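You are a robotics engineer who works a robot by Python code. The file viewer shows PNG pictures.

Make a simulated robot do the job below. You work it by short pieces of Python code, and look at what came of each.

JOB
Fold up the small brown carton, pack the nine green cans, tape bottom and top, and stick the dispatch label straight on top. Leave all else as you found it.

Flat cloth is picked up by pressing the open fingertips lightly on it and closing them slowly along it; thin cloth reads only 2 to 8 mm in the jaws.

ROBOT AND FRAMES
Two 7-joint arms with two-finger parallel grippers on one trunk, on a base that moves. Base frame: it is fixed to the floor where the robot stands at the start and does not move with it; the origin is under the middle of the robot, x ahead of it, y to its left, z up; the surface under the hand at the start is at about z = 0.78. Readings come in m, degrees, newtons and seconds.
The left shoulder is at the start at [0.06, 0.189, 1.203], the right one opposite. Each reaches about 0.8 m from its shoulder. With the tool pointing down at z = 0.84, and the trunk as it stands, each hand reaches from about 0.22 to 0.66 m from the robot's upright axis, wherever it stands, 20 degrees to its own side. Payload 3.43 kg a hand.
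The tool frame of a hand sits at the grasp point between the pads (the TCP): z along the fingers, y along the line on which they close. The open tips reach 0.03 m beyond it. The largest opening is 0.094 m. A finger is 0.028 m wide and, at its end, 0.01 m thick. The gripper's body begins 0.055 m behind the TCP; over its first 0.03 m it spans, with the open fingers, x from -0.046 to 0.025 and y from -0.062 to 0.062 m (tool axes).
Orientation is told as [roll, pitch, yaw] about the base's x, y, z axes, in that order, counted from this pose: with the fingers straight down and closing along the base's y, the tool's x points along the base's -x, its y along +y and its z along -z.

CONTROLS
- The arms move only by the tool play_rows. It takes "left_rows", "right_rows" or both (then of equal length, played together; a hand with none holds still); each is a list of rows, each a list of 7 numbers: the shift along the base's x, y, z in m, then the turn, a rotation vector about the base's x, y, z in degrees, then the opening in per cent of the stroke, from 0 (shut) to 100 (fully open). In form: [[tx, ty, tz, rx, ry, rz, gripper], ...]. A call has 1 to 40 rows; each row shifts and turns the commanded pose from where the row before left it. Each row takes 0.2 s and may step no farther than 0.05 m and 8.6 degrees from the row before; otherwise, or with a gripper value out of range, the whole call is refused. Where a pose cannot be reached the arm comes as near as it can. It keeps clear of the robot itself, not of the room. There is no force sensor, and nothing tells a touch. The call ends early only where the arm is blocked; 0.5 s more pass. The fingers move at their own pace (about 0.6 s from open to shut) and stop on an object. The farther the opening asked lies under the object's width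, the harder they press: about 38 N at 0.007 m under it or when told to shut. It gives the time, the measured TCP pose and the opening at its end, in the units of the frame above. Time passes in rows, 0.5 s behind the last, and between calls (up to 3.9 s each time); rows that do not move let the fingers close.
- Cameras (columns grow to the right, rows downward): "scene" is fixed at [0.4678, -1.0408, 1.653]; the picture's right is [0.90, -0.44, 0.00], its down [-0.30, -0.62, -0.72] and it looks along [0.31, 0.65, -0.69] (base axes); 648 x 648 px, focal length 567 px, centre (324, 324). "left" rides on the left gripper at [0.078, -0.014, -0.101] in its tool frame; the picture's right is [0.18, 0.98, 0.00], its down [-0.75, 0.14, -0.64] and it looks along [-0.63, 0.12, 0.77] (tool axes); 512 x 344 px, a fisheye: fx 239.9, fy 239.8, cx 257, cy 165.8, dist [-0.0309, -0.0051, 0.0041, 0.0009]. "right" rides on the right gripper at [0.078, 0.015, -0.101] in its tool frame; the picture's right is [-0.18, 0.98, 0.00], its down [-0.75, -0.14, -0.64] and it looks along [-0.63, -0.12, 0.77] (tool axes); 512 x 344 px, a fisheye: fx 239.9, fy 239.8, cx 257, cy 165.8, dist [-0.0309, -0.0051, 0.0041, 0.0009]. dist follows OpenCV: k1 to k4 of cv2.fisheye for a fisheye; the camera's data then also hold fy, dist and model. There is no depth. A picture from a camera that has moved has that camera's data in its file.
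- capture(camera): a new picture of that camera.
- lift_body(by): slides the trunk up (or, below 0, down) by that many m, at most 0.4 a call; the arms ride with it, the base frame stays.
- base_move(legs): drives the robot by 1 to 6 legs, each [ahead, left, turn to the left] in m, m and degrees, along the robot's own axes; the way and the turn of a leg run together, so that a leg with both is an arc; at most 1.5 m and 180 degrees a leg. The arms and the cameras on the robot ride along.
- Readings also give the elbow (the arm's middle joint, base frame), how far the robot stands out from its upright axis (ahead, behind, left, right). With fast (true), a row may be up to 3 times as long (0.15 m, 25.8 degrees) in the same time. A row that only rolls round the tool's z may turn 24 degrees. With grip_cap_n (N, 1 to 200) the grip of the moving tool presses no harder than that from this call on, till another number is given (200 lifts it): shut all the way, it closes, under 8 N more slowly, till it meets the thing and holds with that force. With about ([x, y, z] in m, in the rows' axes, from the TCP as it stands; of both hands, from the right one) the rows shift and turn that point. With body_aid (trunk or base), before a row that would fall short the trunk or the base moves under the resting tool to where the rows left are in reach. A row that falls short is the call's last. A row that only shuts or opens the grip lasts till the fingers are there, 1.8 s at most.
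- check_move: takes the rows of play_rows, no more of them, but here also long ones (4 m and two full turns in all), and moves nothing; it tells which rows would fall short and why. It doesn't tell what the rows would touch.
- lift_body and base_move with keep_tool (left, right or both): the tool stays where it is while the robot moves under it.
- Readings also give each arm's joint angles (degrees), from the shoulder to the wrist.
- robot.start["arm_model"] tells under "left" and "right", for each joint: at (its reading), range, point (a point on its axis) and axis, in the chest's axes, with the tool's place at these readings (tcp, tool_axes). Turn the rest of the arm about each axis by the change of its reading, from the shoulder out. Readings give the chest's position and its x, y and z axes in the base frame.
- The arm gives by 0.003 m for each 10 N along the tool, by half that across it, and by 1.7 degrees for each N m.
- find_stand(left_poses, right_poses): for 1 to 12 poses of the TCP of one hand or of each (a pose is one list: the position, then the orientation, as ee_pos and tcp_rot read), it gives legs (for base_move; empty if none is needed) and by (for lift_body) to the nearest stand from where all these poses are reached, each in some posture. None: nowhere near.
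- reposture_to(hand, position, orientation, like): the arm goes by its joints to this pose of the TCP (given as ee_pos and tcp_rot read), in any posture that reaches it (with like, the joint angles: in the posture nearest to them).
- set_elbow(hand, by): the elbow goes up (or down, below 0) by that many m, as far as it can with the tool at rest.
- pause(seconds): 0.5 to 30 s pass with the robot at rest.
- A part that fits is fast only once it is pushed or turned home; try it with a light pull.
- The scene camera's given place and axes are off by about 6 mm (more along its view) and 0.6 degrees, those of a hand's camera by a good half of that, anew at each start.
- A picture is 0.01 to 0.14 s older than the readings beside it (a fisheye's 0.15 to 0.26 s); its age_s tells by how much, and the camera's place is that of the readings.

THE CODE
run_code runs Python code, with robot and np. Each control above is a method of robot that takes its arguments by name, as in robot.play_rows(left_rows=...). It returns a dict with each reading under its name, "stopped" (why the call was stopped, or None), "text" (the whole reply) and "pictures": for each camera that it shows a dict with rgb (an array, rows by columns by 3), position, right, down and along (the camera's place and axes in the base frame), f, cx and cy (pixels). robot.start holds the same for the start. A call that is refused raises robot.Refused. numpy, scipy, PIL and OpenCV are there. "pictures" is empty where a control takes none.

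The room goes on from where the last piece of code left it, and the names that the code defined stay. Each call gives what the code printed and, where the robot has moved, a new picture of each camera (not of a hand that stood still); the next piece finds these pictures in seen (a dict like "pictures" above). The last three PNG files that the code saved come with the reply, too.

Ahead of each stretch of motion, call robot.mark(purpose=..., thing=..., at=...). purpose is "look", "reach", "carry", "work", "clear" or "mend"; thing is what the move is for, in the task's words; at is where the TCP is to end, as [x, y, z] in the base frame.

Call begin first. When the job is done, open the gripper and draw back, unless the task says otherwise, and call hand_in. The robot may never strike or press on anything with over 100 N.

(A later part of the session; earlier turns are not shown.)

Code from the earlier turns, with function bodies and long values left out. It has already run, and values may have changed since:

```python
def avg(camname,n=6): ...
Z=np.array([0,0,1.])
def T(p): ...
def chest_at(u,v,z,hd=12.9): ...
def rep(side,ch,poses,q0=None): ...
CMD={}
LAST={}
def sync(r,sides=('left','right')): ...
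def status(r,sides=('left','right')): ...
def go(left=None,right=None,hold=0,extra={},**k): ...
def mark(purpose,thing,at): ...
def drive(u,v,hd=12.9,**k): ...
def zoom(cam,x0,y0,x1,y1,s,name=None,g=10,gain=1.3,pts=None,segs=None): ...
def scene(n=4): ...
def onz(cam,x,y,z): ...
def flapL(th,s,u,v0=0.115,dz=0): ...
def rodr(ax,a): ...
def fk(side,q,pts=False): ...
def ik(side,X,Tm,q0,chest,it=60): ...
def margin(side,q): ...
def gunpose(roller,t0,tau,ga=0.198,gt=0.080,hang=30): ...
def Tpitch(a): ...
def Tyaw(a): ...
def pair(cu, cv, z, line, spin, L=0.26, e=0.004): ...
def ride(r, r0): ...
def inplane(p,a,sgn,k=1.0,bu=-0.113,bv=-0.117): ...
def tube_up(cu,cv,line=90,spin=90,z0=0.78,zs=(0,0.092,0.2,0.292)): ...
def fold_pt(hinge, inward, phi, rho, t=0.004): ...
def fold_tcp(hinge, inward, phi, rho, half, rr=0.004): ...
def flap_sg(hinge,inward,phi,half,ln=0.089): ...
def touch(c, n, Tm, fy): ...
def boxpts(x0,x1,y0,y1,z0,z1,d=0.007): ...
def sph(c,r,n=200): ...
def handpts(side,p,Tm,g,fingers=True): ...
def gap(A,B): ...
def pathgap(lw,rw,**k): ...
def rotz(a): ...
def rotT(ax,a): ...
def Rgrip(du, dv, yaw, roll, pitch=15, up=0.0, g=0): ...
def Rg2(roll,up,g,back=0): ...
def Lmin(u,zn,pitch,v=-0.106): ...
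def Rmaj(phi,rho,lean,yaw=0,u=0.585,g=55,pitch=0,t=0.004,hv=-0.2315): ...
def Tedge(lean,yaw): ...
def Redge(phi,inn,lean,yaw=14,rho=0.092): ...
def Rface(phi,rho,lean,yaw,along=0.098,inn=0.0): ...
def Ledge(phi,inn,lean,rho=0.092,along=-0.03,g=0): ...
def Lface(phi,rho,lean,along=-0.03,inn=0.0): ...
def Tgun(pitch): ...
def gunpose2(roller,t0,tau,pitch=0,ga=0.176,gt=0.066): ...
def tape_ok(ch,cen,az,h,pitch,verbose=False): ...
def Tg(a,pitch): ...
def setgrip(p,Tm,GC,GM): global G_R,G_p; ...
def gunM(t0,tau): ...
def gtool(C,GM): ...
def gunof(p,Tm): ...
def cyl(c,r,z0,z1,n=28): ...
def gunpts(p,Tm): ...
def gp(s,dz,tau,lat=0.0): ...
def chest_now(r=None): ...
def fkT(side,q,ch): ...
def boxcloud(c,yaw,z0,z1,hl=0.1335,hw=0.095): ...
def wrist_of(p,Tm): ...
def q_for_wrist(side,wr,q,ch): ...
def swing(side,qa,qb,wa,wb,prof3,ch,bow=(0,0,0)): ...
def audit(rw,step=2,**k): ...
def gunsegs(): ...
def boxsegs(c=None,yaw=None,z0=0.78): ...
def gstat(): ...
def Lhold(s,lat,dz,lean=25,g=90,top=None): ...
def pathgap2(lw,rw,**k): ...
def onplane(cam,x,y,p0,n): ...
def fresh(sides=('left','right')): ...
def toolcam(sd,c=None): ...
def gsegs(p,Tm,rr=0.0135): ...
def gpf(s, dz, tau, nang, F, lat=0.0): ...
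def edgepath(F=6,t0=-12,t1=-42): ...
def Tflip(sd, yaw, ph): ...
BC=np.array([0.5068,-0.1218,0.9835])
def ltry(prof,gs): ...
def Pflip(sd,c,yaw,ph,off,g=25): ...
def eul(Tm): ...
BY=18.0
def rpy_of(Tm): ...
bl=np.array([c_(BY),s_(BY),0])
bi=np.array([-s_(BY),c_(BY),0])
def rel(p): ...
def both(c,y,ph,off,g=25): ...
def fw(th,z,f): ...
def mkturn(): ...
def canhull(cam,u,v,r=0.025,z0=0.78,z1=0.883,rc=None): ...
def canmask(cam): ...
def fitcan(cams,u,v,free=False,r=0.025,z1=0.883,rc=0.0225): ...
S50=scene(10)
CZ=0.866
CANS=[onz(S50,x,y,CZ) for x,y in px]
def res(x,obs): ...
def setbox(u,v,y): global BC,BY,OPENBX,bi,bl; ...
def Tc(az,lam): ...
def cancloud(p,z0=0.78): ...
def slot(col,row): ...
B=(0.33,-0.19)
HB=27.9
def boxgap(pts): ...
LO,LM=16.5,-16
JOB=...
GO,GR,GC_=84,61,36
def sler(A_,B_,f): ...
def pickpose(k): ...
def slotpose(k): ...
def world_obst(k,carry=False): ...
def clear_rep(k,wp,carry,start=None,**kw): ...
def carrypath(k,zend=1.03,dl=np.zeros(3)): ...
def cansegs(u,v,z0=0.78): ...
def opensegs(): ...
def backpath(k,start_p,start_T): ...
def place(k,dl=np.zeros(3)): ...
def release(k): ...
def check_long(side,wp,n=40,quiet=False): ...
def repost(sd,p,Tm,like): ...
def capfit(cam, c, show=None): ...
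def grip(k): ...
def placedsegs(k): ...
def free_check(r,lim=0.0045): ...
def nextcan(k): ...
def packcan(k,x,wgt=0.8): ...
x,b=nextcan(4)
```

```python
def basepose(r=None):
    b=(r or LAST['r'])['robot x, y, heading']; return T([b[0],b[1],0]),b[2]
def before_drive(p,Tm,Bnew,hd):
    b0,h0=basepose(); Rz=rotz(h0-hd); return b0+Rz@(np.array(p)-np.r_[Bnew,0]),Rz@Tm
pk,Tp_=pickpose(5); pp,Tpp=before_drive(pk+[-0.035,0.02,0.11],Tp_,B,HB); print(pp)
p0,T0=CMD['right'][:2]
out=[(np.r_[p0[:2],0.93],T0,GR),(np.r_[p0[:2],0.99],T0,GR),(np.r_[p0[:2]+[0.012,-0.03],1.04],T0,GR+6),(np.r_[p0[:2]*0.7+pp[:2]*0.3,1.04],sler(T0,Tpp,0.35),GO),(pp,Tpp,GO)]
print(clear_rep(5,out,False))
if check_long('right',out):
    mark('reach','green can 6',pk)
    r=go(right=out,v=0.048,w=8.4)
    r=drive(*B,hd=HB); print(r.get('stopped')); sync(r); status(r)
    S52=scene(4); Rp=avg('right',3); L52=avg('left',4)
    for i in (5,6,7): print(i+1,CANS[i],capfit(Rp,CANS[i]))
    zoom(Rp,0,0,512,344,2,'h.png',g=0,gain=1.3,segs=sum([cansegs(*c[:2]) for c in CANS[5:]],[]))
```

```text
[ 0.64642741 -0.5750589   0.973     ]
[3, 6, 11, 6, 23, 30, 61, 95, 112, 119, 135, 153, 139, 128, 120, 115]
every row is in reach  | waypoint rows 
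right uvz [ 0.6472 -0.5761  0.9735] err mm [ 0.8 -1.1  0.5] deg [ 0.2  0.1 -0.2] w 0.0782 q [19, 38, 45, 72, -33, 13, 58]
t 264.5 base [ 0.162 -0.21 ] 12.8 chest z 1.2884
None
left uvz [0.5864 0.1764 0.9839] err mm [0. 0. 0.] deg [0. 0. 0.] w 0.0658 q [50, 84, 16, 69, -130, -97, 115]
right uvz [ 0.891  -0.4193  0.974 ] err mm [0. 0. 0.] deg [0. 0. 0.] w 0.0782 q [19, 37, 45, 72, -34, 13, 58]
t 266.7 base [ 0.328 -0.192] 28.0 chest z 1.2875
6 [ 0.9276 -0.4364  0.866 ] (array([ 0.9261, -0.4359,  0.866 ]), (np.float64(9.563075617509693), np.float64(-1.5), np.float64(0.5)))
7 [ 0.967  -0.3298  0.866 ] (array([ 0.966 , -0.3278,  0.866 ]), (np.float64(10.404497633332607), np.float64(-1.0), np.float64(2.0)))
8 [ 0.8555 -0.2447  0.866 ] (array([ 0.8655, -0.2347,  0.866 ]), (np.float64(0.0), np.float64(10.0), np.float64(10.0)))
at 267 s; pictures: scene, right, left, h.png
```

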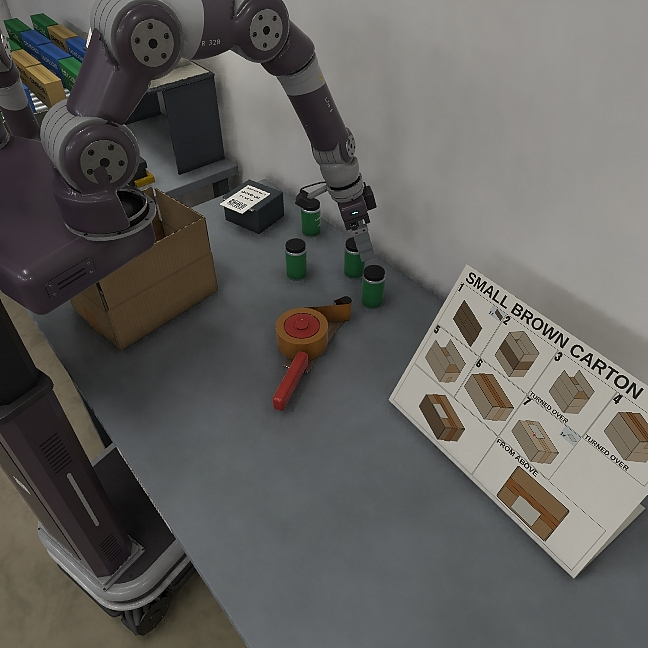

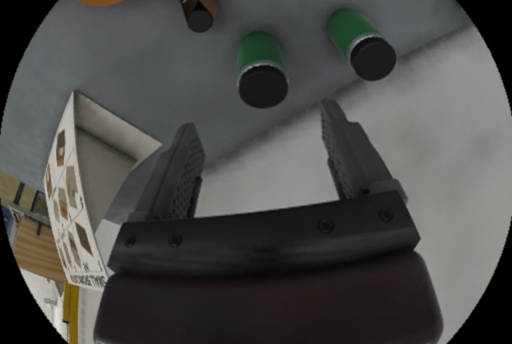

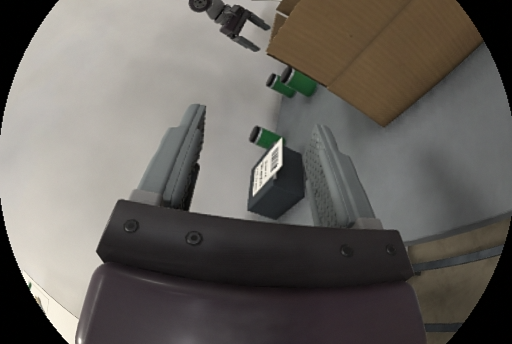

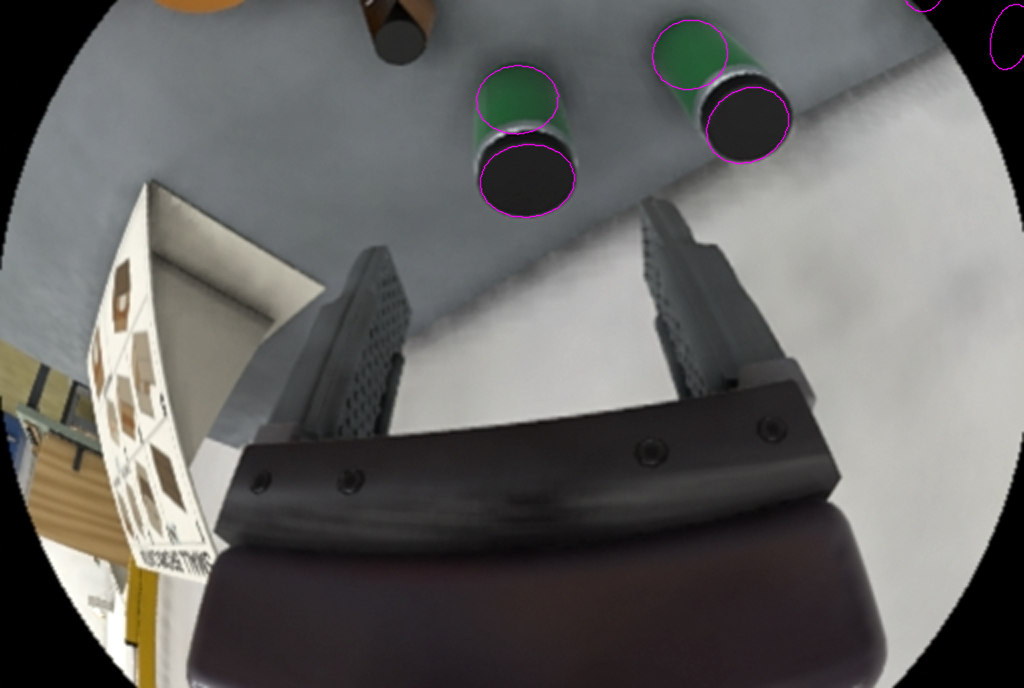

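```python
CANS[6]=np.array([0.966,-0.328,CZ]); x=np.array([0.9263,-0.436,CZ]); CANS[5]=x
pk,Tp_=pickpose(5); ap=[(pk+[-0.004,0.002,0.05],Tp_,GO),(pk,Tp_,GO-6)]
print(clear_rep(5,ap,False))
if check_long('right',ap+carrypath(5)+[slotpose(5)]):
    mark('reach','green can 6',pk)
    r=go(right=ap,v=0.035); r=go(right=[(None,None,GC_)],n=1); assert 0.047<r['right_gripper_width']<0.053
    def carrycan(k):
        cp=carrypath(k,zend=1.03); cp.append((np.r_[cp[-1][0][:2],0.948],cp[-1][1],GC_)); print('gaps',clear_rep(k,cp+[slotpose(k)],True))
        assert check_long('right',cp+[slotpose(k)])
        mark('carry','green can %d into the carton'%(k+1),slotpose(k)[0])
        r=go(right=cp,v=0.048,w=8.4); c=avg('right',2); pc=toolcam('right',c)[0]
        zoom(c,0,0,512,344,2,'p.png',g=0,gain=1.8,segs=opensegs()+cansegs(*pc[:2],pc[2]-0.083)+placedsegs(k)); print('tool by camera',((pc-CMD['right'][0])*1e3).round(1)); return r
    r=carrycan(5)
```

```text
[77, 55, 43, 38, 35]
every row is in reach  | waypoint rows 
right uvz [ 0.9268 -0.4353  0.8644] err mm [0.5 0.7 1.4] deg [-0.2  0.  -0.3] w 0.0734 q [21, 65, 36, 52, -31, 13, 54]
t 268.3 base [ 0.328 -0.192] 28.0 chest z 1.2875
right uvz [ 0.9265 -0.4349  0.8648] err mm [0.2 1.1 1.8] deg [-0.3  0.3  0.2] w 0.0499 q [21, 65, 37, 52, -32, 13, 54]
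t 268.8 base [ 0.328 -0.192] 28.0 chest z 1.2875
gaps [45, 41, 55, 71, 85, 104, 114, 120, 130, 88, 49, 23, 20, 17, 6, 8, 8, 6, 6, 2]
every row is in reach  | waypoint rows 
right uvz [ 0.6035 -0.1481  0.9472] err mm [-0.9 -0.7 -0.8] deg [-0.1 -0.  -0.1] w 0.0503 q [-44, 21, 70, 75, -22, 28, 162]
t 272.8 base [ 0.328 -0.192] 28.0 chest z 1.2912
tool by camera [ 0.7  0.2 -0.5]
at 273 s; pictures: scene, right, p.png
```

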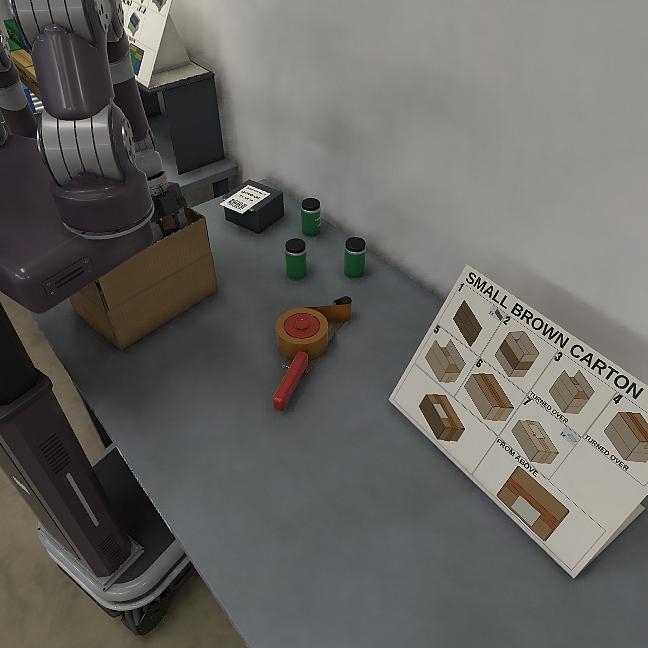

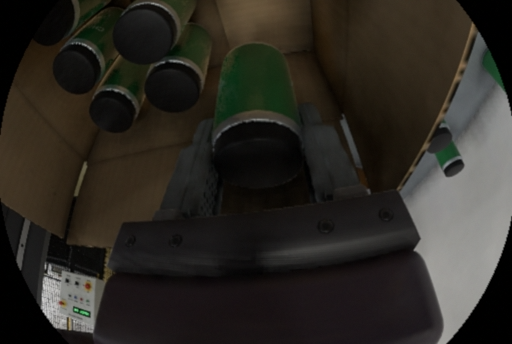

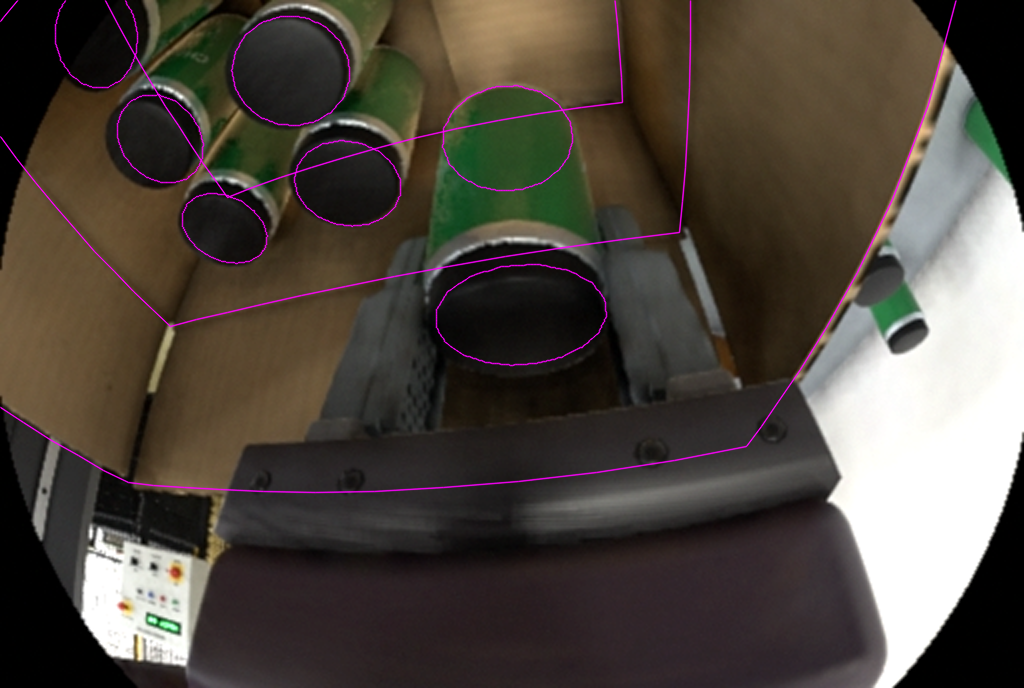

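```python
free_check(r); r=place(5); free_check(r); release(5)
for cs,az in ((90,100),(90,125),(-90,-150),(-90,-120)):
    JOB[6]=(7,1,0,cs,LM,az); print(cs,az,end=' '); check_long('right',backpath(6,*CMD['right'][:2])+[pickpose(6)]+carrypath(6)+[slotpose(6)]+backpath(7,*slotpose(6))+[pickpose(7)]+carrypath(7)+[slotpose(7)])
```

```text
right uvz [ 0.6055 -0.1474  0.8723] err mm [ 1.1 -0.   0.8] deg [-0.2 -0.  -0.1] w 0.0503 q [-44, 38, 72, 61, -26, 24, 166]
t 274.0 base [ 0.328 -0.192] 28.0 chest z 1.2912
right uvz [ 0.6046 -0.1484  0.8726] err mm [ 0.2 -1.1  1.1] deg [-0.2  0.1 -0.1] w 0.0572 q [-44, 38, 72, 61, -26, 24, 166]
t 275.2 base [ 0.328 -0.192] 28.0 chest z 1.2912
90 100 every row is in reach  | waypoint rows 
90 125 every row is in reach  | waypoint rows 
-90 -150 every row is in reach  | waypoint rows 
-90 -120 every row is in reach  | waypoint rows
at 275 s; pictures: scene, right
```

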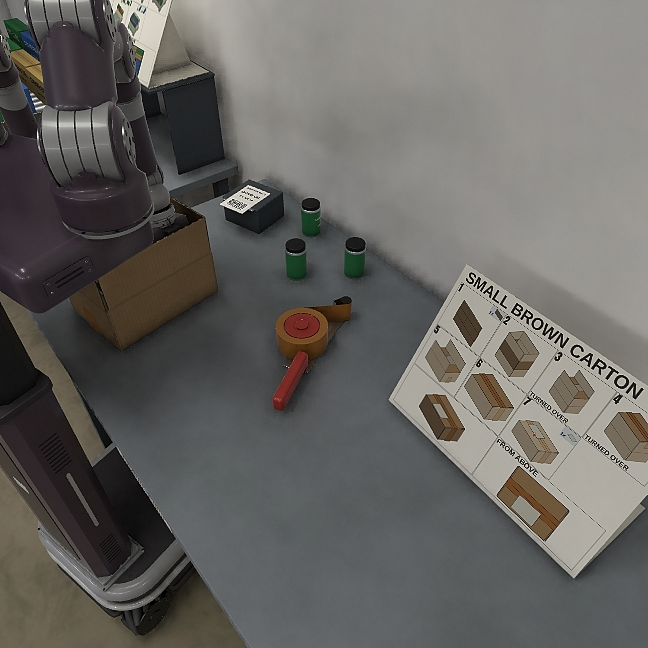

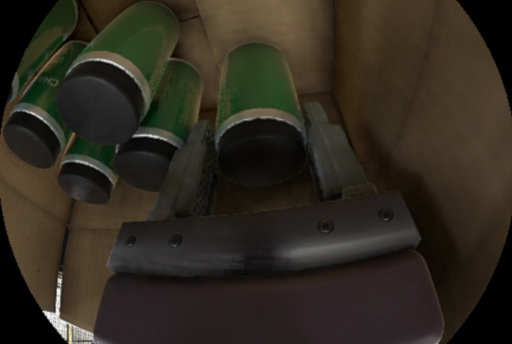

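```python
def backpath(k,start_p,start_T):
    pk,Tp_=pickpose(k); d=np.r_[(pk-start_p)[:2],0]; D=np.linalg.norm(d)
    t=np.linspace(0,1,200); q=start_p+t[:,None]*d-BC; near=(np.abs(q@bl)<0.133+0.07)&(np.abs(q@bi)<0.094+0.05); f1=t[near][-1]
    P=lambda f,z: np.r_[(start_p+d*f)[:2],z]
    return [(P(0,0.93),start_T,GR),(P(0,1.01),start_T,GR),(P(f1*0.25,1.045),sler(start_T,Tp_,0.1),GR+6),(P(f1,1.04),sler(start_T,Tp_,0.5),GO),(P(1-min(0.02/D,0.3*(1-f1)),0.955),sler(start_T,Tp_,0.93),GO),(P(1,0.908),Tp_,GO)]
def nextcan(k):
    bp=backpath(k,*CMD['right'][:2]); g=clear_rep(k,bp,False); print('gaps',g); assert min(g[2:])>=5
    assert check_long('right',bp+[pickpose(k)]+carrypath(k)+[slotpose(k)])
    mark('reach','green can %d'%(k+1),pickpose(k)[0])
    r=go(right=bp,v=0.048,w=8.4); c=avg('right',2); x,b=capfit(c,CANS[JOB[k][0]],'h.png'); print('can seen',x.round(4),np.round(b,1)); return x,b
JOB[6]=(7,1,0,90,LM,100)
x,b=nextcan(6)
if b[0]>9 and max(abs(b[1]),abs(b[2]))<7: packcan(6,x)
```

```text
gaps [3, 6, 11, 11, 21, 30, 27, 30, 46, 69, 94, 117, 92, 82]
every row is in reach  | waypoint rows 
right uvz [ 0.8543 -0.2442  0.9095] err mm [-1.2  0.5  1.5] deg [-0.3  0.1  0.1] w 0.0790 q [7, 50, 52, 48, 29, 34, 63]
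t 278.3 base [ 0.328 -0.192] 28.0 chest z 1.2904
can seen [ 0.8535 -0.2467  0.866 ] [11.1 -2.  -2. ]
right uvz [ 0.8558 -0.247   0.8638] err mm [ 1.9 -0.7  0.8] deg [-0.2  0.2  0.1] w 0.0729 q [8, 60, 49, 42, 30, 33, 61]
t 279.6 base [ 0.328 -0.192] 28.0 chest z 1.2904
right uvz [ 0.8551 -0.2466  0.8643] err mm [ 1.2 -0.3  1.3] deg [-0.2  0.2  0.1] w 0.0491 q [8, 60, 49, 42, 30, 33, 61]
t 280.2 base [ 0.328 -0.192] 28.0 chest z 1.2904
gaps [79, 94, 108, 117, 95, 78, 48, 26, 20, 23, 23, 34, 26, 14, 6, 5, 3]
every row is in reach  | waypoint rows 
right uvz [ 0.5979 -0.0904  0.9495] err mm [1.6 1.1 1.5] deg [-0.2  0.1  0. ] w 0.0491 q [-36, 2, 90, 71, 67, 13, 67]
t 283.5 base [ 0.328 -0.192] 28.0 chest z 1.2826
right uvz [ 0.5965 -0.0913  0.8716] err mm [0.2 0.2 0.1] deg [-0.2  0.2  0.1] w 0.0491 q [-36, 21, 94, 54, 90, 12, 44]
t 284.8 base [ 0.328 -0.192] 28.0 chest z 1.2815
right uvz [ 0.5954 -0.0909  0.8734] err mm [-0.9  0.5  1.9] deg [-0.2  0.1  0. ] w 0.0572 q [-36, 21, 94, 54, 90, 12, 44]
t 285.4 base [ 0.328 -0.192] 28.0 chest z 1.2813
at 285 s; pictures: scene, right, h.png, p.png
```

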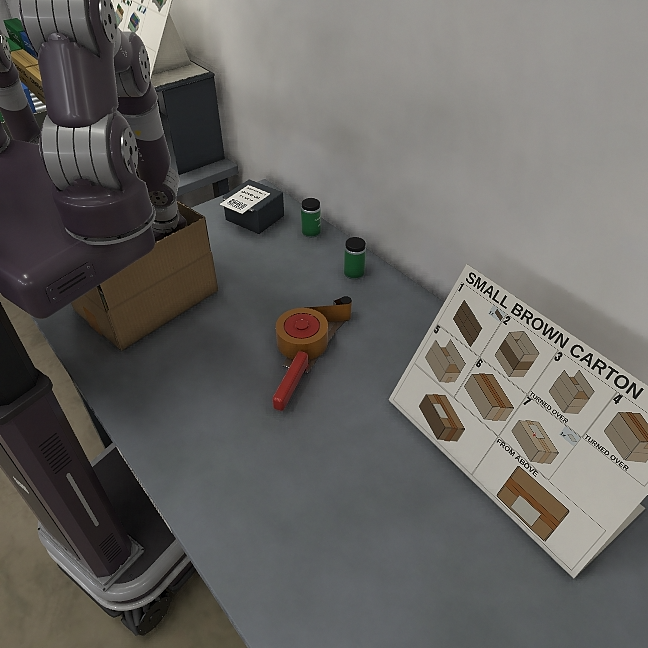

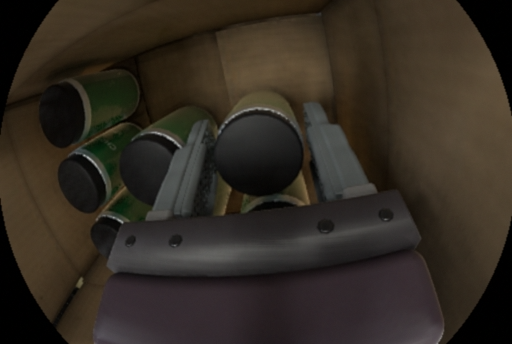

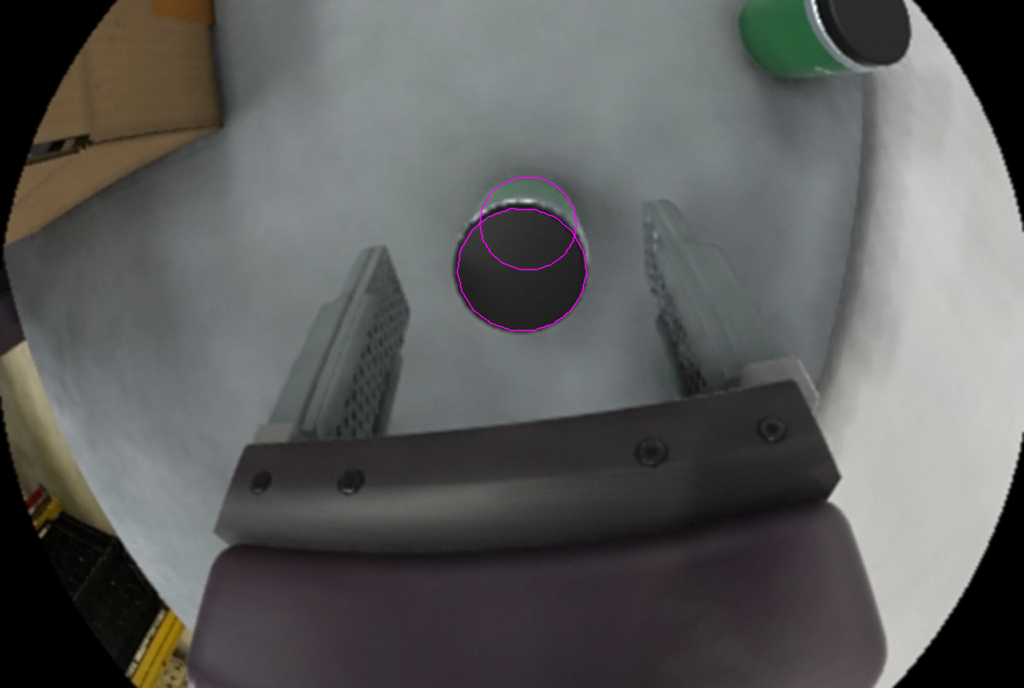

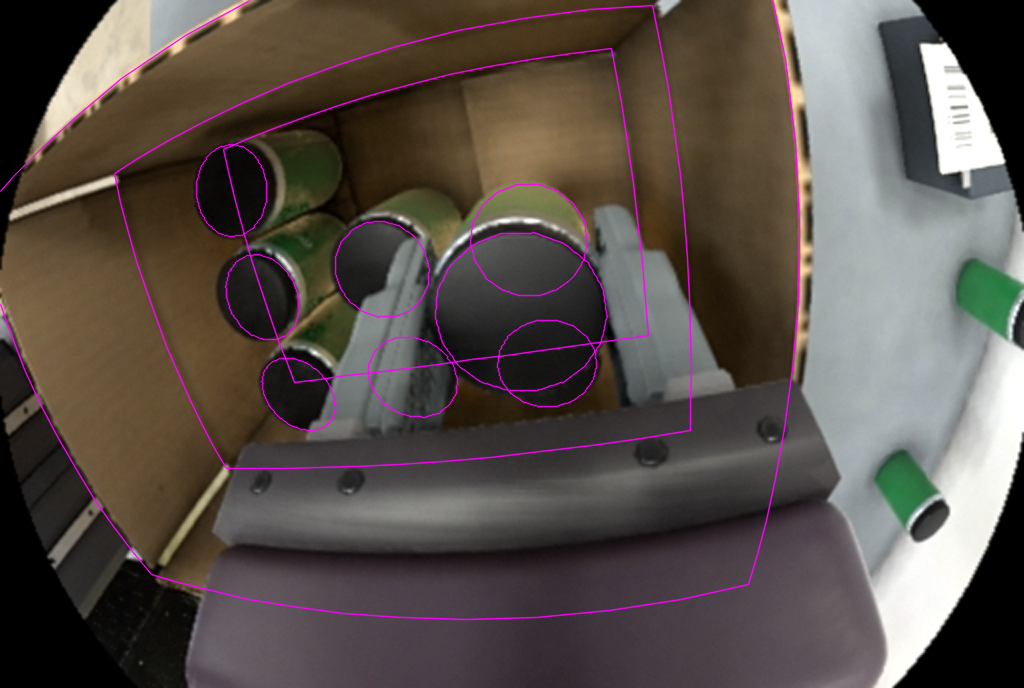

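```python
x,b=nextcan(7)
if b[0]>9 and max(abs(b[1]),abs(b[2]))<7: packcan(7,x)
CANS[8]=np.array([0.9937,-0.1305,CZ])
for az,lam in ((-178,16.5),(-168,16.5),(-160,17.5)):
    JOB[8]=(8,1,1,-90,lam,az); print(az,end=' '); check_long('right',backpath(8,*CMD['right'][:2])+[pickpose(8)]+carrypath(8)+[slotpose(8)]); print('  umax',handpts('right',*pickpose(8),GO)[:,0].max().round(3))
```

```text
gaps [3, 6, 17, 23, 24, 34, 28, 23, 24, 36, 68, 107, 129, 135, 146, 140, 134, 127, 125]
every row is in reach  | waypoint rows 
right uvz [ 0.9684 -0.3265  0.9095] err mm [2.4 1.5 1.5] deg [-0.1 -0.  -0.3] w 0.0791 q [12, 68, 15, 67, 2, 13, -3]
t 289.5 base [ 0.328 -0.192] 28.0 chest z 1.2799
can seen [ 0.9675 -0.3285  0.866 ] [ 9.9  1.5 -0.5]
right uvz [ 0.9693 -0.3289  0.8635] err mm [ 2.1 -0.5  0.5] deg [-0.1  0.2 -0.3] w 0.0732 q [12, 76, 14, 60, 2, 13, -3]
t 290.4 base [ 0.328 -0.192] 28.0 chest z 1.2799
right uvz [ 0.9693 -0.3297  0.8656] err mm [ 2.1 -1.3  2.6] deg [-0.1  0.2 -0.3] w 0.0498 q [12, 76, 14, 60, 2, 13, -3]
t 291.0 base [ 0.328 -0.192] 28.0 chest z 1.28
gaps [125, 124, 129, 139, 149, 155, 166, 152, 119, 82, 48, 24, 20, 23, 32, 55, 29, 9, 8, 8, 5, 5, 2]
every row is in reach  | waypoint rows 
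right uvz [ 0.5234 -0.045   0.9502] err mm [1.4 0.1 2.2] deg [-0.2 -0.3 -0.2] w 0.0495 q [-54, 1, 92, 71, 73, 8, -101]
t 295.5 base [ 0.328 -0.192] 28.0 chest z 1.2778
right uvz [ 0.5219 -0.0454  0.8692] err mm [ 0.  -0.3  1.7] deg [-0.2 -0.2 -0.2] w 0.0495 q [-55, 21, 96, 51, 110, 8, -137]
t 296.6 base [ 0.328 -0.192] 28.0 chest z 1.2779
right uvz [ 0.5226 -0.0452  0.8688] err mm [ 0.7 -0.1  1.3] deg [-0.1  0.1 -0.2] w 0.0574 q [-55, 21, 96, 51, 109, 8, -137]
t 297.3 base [ 0.328 -0.192] 28.0 chest z 1.2777
-178 every row is in reach  | waypoint rows 
  umax 1.022
-168 every row is in reach  | waypoint rows 
  umax 1.025
-160 every row is in reach  | waypoint rows 
  umax 1.032
at 297 s; pictures: scene, right, h.png, p.png
```

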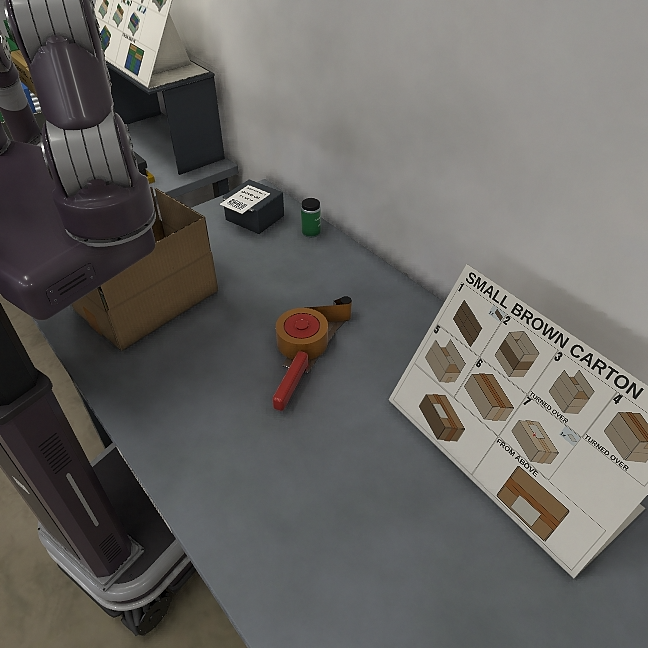

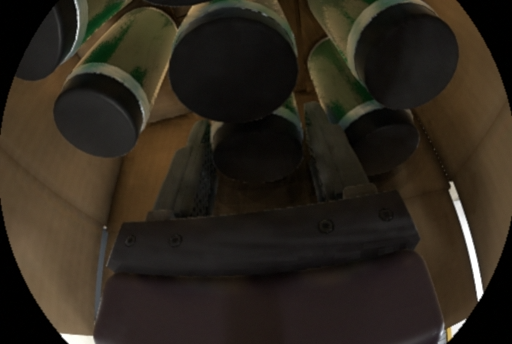

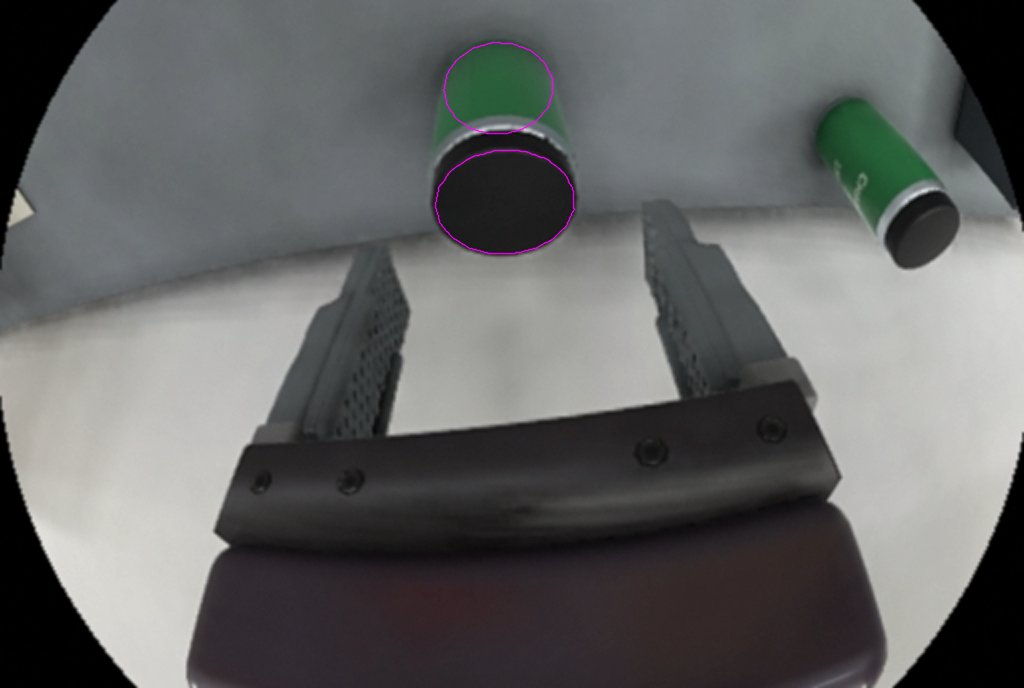

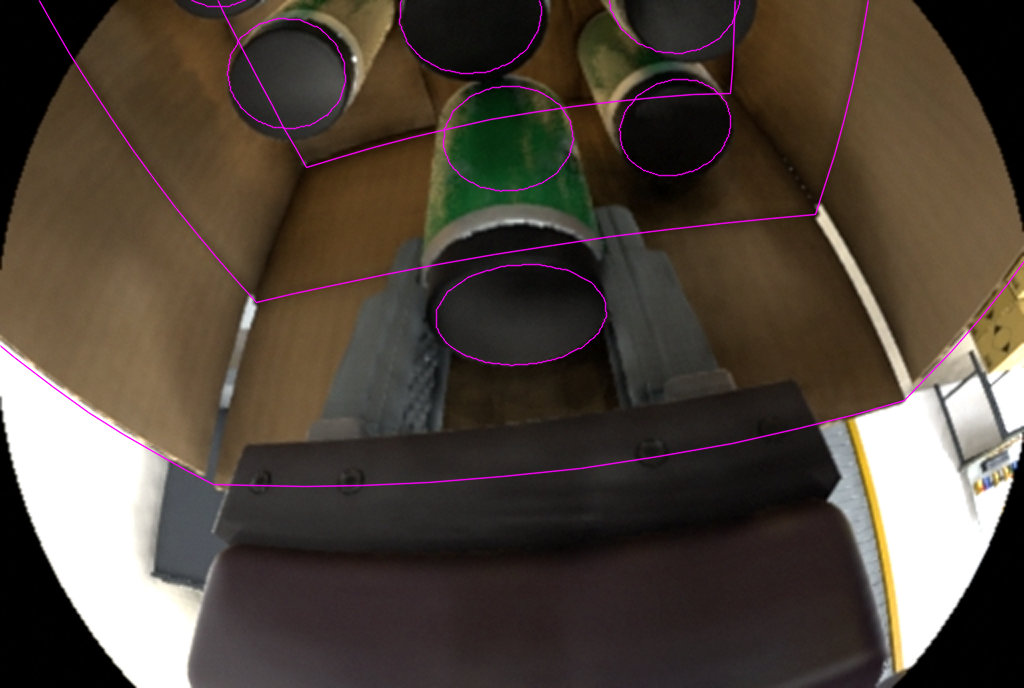

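```python
print([onz(S50,x,y,0.78).round(3) for x,y in [(259,233),(283.3,215.5),(225.5,219)]])
JOB[8]=(8,1,1,-90,16.5,-173)
x,b=nextcan(8); R53=avg('right',6)
if b[0]>9 and max(abs(b[1]),abs(b[2]))<7: packcan(8,x)
```

```text
[array([ 0.88 , -0.051,  0.78 ]), array([ 0.98 , -0.026,  0.78 ]), array([0.848, 0.06 , 0.78 ])]
gaps [3, 11, 11, 11, 30, 42, 29, 33, 30, 27, 50, 87, 104, 111, 128, 150, 170, 179, 182]
every row is in reach  | waypoint rows 
right uvz [ 0.9935 -0.129   0.9076] err mm [-0.2  1.5 -0.4] deg [-0.1  0.1 -0.1] w 0.0785 q [-9, 100, -21, 52, -8, 34, 23]
t 301.9 base [ 0.328 -0.192] 28.0 chest z 1.2841
can seen [ 0.9917 -0.1275  0.866 ] [10.7 -2.   3. ]
right uvz [ 0.9928 -0.1261  0.863 ] err mm [0.7 2.  0. ] deg [-0.2  0.1 -0.1] w 0.0737 q [-9, 109, -19, 37, -8, 38, 23]
t 303.8 base [ 0.328 -0.192] 28.0 chest z 1.2794
right uvz [ 0.9928 -0.1257  0.8624] err mm [ 0.7  2.4 -0.6] deg [-0.4 -0.  -0.1] w 0.0505 q [-9, 108, -19, 38, -8, 38, 23]
t 304.4 base [ 0.328 -0.192] 28.0 chest z 1.2793
gaps [179, 177, 176, 170, 160, 151, 145, 144, 117, 83, 51, 27, 23, 23, 22, 8, 8, 8, 6, 5, 3]
every row is in reach  | waypoint rows 
right uvz [ 0.5907 -0.0345  0.9489] err mm [2.4 1.  0.9] deg [-0.1 -0.  -0.4] w 0.0505 q [-43, 40, 32, 105, 134, 15, -174]
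t 309.1 base [ 0.328 -0.192] 28.0 chest z 1.2791
right uvz [ 0.5909 -0.0337  0.8709] err mm [ 2.6  1.9 -0.6] deg [-0.1 -0.  -0.4] w 0.0505 q [-44, 45, 52, 80, 135, 15, -174]
t 310.4 base [ 0.328 -0.192] 28.0 chest z 1.2792
right uvz [ 0.5898 -0.0342  0.8714] err mm [ 1.6  1.3 -0.1] deg [-0.1 -0.  -0.4] w 0.0574 q [-44, 45, 52, 80, 135, 15, -174]
t 310.9 base [ 0.328 -0.192] 28.0 chest z 1.2792
at 311 s; pictures: scene, right, h.png, p.png
```

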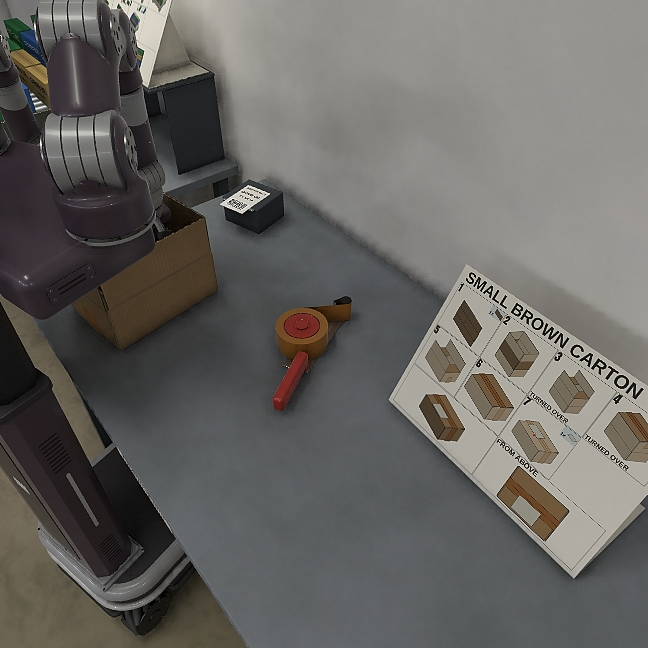

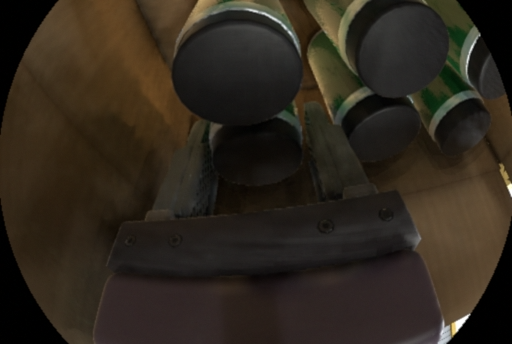

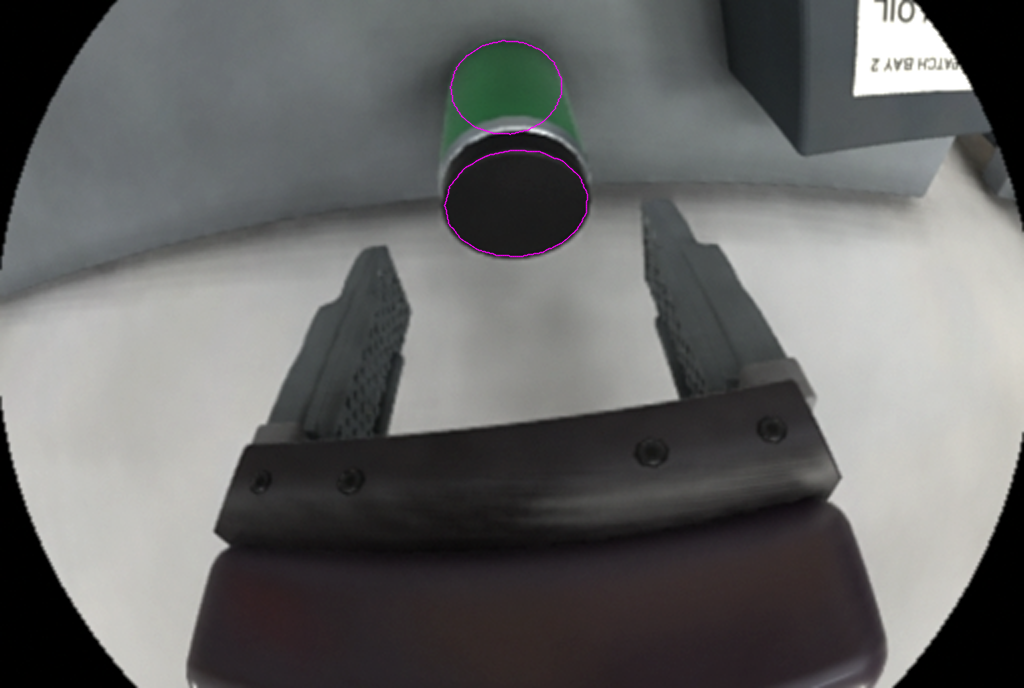

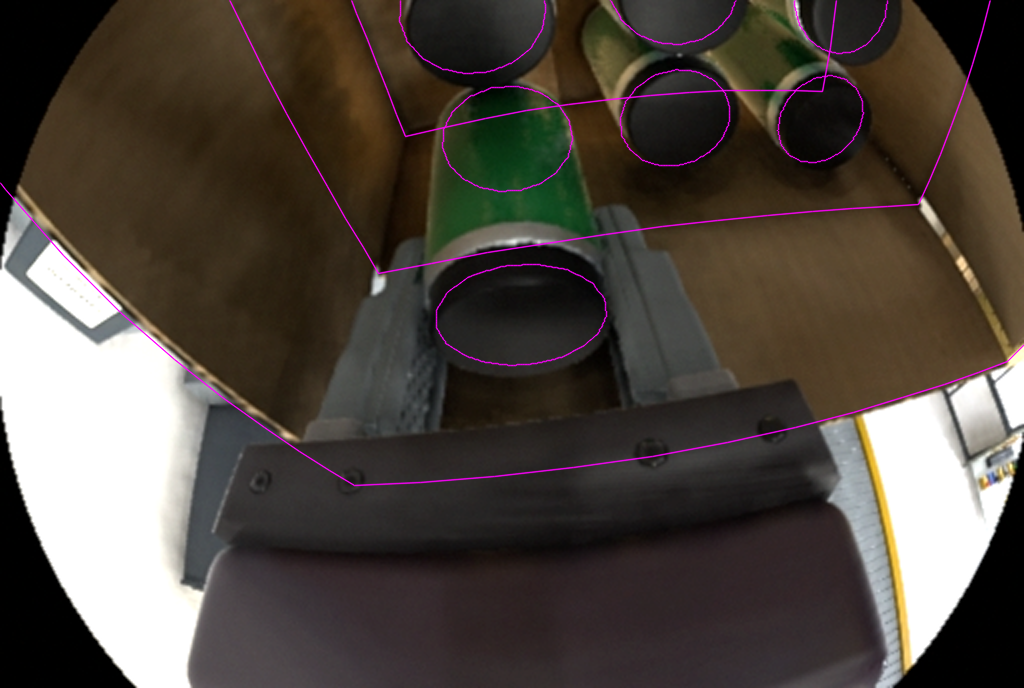

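```python
ZMAJ,ZMIN=0.8945,0.8905
def P_(l,w,z): return np.array([BC[0],BC[1],z])+bl*l+bi*w
def TR_(lam): return Tc(BY-90,lam)
def TL_(lam): return Tc(BY+90,lam)
def tipat(c,n,Tm,hy,fy=0.0,rr=0.003):
    x,y,z=T(Tm[:,0]),T(Tm[:,1]),T(Tm[:,2]); d=(0.014-rr)*abs(x@n)+(hy-rr)*abs(y@n)+rr
    return np.array(c)+n*d-y*fy-z*(0.03-rr)
def Rmin(phi,rho,off=0.0,lam=12,w=-0.035):
    c,n=fold_pt(P_(0.1295,w,ZMIN),-bl,phi,rho); Tm=TR_(lam); return (tipat(c+n*off,n,Tm,0.010),Tm,0)
def Lminor(phi,rho,off=0.0,lam=12,w=0.035):
    c,n=fold_pt(P_(-0.1295,w,ZMIN),bl,phi,rho); Tm=TL_(lam); fy=-0.052*np.sign(T(Tm[:,1])@bl); return (tipat(c+n*off,n,Tm,0.005,fy),Tm,100)
def Rmaj(phi,rho,off=0.0,lam=20,l=0.095):
    c,n=fold_pt(P_(l,-0.0905,ZMAJ),bi,phi,rho); Tm=TR_(lam); return (tipat(c+n*off,n,Tm,0.010),Tm,0)
def Lmaj(phi,rho,off=0.0,lam=12,l=-0.035,g=60):
    c,n=fold_pt(P_(l,0.0905,ZMAJ),-bi,phi,rho); Tm=TL_(lam); return (tipat(c+n*off,n,Tm,0.005),Tm,g)
def up_(x,dz,g=None): return (x[0]+Z*dz,x[1],x[2] if g is None else g)
A2=(0.165,-0.19); chA2=chest_at(*A2,1.28)
MAJ=np.vstack([np.array([BC[0],BC[1],0])+boxpts(-0.13,0.13,a,a+0.004,0.89,0.985,0.004)@rotz(BY).T for a in (0.0905,-0.0945)])
rep('right',chA2,[(n,)+x[:2] for n,x in [('pre',up_(Rmin(0,0.068,0.012),0.05)),('min0',Rmin(0,0.068)),('min90',Rmin(91,0.055)),('maj0',Rmaj(0,0.068)),('maj90',Rmaj(90,0.07,lam=25))]],[-30,50,30,70,30,25,-80])
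rep('left',chA2,[(n,)+x[:2] for n,x in [('pre',up_(Lminor(0,0.07,0.012),0.05)),('min0',Lminor(0,0.07)),('min90',Lminor(92,0.0775)),('maj0',Lmaj(0,0.068)),('maj90',Lmaj(90,0.09,lam=8))]],[-10,20,70,80,-90,-15,0])
hl,hr=lambda x: handpts('left',*x),lambda x: handpts('right',*x)
print('R vs majors',[int(1e3*gap(MAJ,hr(Rmin(p,0.068-0.013*p/90)))) for p in (0,30,60,91)])
print('L vs majors',[int(1e3*gap(MAJ,hl(Lminor(p,0.07+0.0075*p/90)))) for p in (0,30,60,92)])
print('L-R minors',int(1e3*gap(hl(Lminor(92,0.0775)),hr(Rmin(91,0.055)))),'L-R right major',[int(1e3*gap(hl(Lminor(92,0.0775)),hr(Rmaj(p,0.07,lam=20+p/18)))) for p in (0,45,70,90)])
print('L-R left major',[int(1e3*gap(hl(Lmaj(p,0.07+0.02*p/90,lam=12-4*p/90)),hr(Rmaj(90,0.07,lam=25)))) for p in (0,45,70,90)])
print((Lminor(92,0.0775)[0]-BC)@bl)
```

```text
right pre [-25.  60.   7.  65.  16.  46. -85.] 0.0 0.0
  right min0 [-25.  65.   7.  67.  18.  39. -87.] 0.0 0.0
  right min90 [-28.  61.  16.  79.  30.  23. -98.] 0.0 0.0
  right maj0 [ -14.   51.   20.   82.   40.   32. -119.] 0.0 0.0
  right maj90 [ -23.   60.   24.   69.   52.   31. -122.] 0.0 0.0
  left pre [ -9.   3.  50. 125. -81. -12.   8.] 0.0 0.0
  left min0 [ -8.   8.  62. 111. -67. -13.  -7.] 0.0 0.0
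  left min90 [ -3.  39.  42.  99. -78. -12.  -1.] 0.0 0.0
  left maj0 [ 12.  26.  38. 117. -86. -12.  -8.] 0.0 0.0
  left maj90 [-15.  32.  51.  99. -63.  -8.  -4.] 0.0 0.0
R vs majors [34, 33, 24, 10]
L vs majors [35, 34, 29, 10]
L-R minors 34 L-R right major [122, 69, 45, 40]
L-R left major [132, 72, 43, 25]
0.0002792890458465151
at 311 s; pictures: none, as the robot has not moved
```

```python
post=up_(Rmin(0,0.068,0.018),0.065); pp,Tpp=before_drive(post[0],post[1],A2,12.9); print(post[0],pp)
p0,T0=CMD['right'][:2]
out=[(np.r_[p0[:2],0.93],T0,GR),(np.r_[p0[:2],1.01],T0,GR),(np.r_[p0[:2]+[0.03,0.004],1.047],T0,45),(pp,Tpp,0)]
print(pathgap(None,out))
if check_long('right',out):
    mark('reach','far top flap',post[0])
    r=go(right=out[:3],v=0.048,w=8.4) if False else go(right=out,v=0.045,w=8.4)
    R54=avg('right',8)
    r=drive(*A2); print(r.get('stopped')); sync(r); status(r)
    S55=scene(6); R55=avg('right',4); L55=avg('left',3)
    zoom(R55,0,0,512,344,2,'h.png',g=0,gain=1.6,segs=opensegs()); zoom(R54,0,0,512,344,2.5,'p.png',g=20,gain=1.0)
    zoom(S55,10,150,260,400,4,'s.png',g=10,gain=1.3,segs=opensegs()[8:])
```

```text
[ 0.69564154 -0.11816382  1.04990999] [0.82198586 0.01584004 1.04990999]
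[147, 154, 152, 156, 159, 159, 161, 170, 183, 207, 224]
every row is in reach  | waypoint rows 
right uvz [0.8243 0.0173 1.0505] err mm [2.3 1.5 0.6] deg [-0.2  0.2 -0.1] w 0.0000 q [-25, 69, -15, 76, 16, 48, -84]
t 313.6 base [ 0.328 -0.192] 28.0 chest z 1.2777
None
left uvz [0.5124 0.1005 0.9832] err mm [0. 0. 0.] deg [0. 0. 0.] w 0.0658 q [50, 81, 18, 70, -130, -97, 115]
right uvz [ 0.7007 -0.117   1.0485] err mm [0. 0. 0.] deg [0. 0. 0.] w 0.0000 q [-25, 69, -14, 76, 16, 47, -84]
t 315.6 base [ 0.165 -0.193] 12.9 chest z 1.2786
at 316 s; pictures: scene, right, left, h.png, p.png, s.png
```

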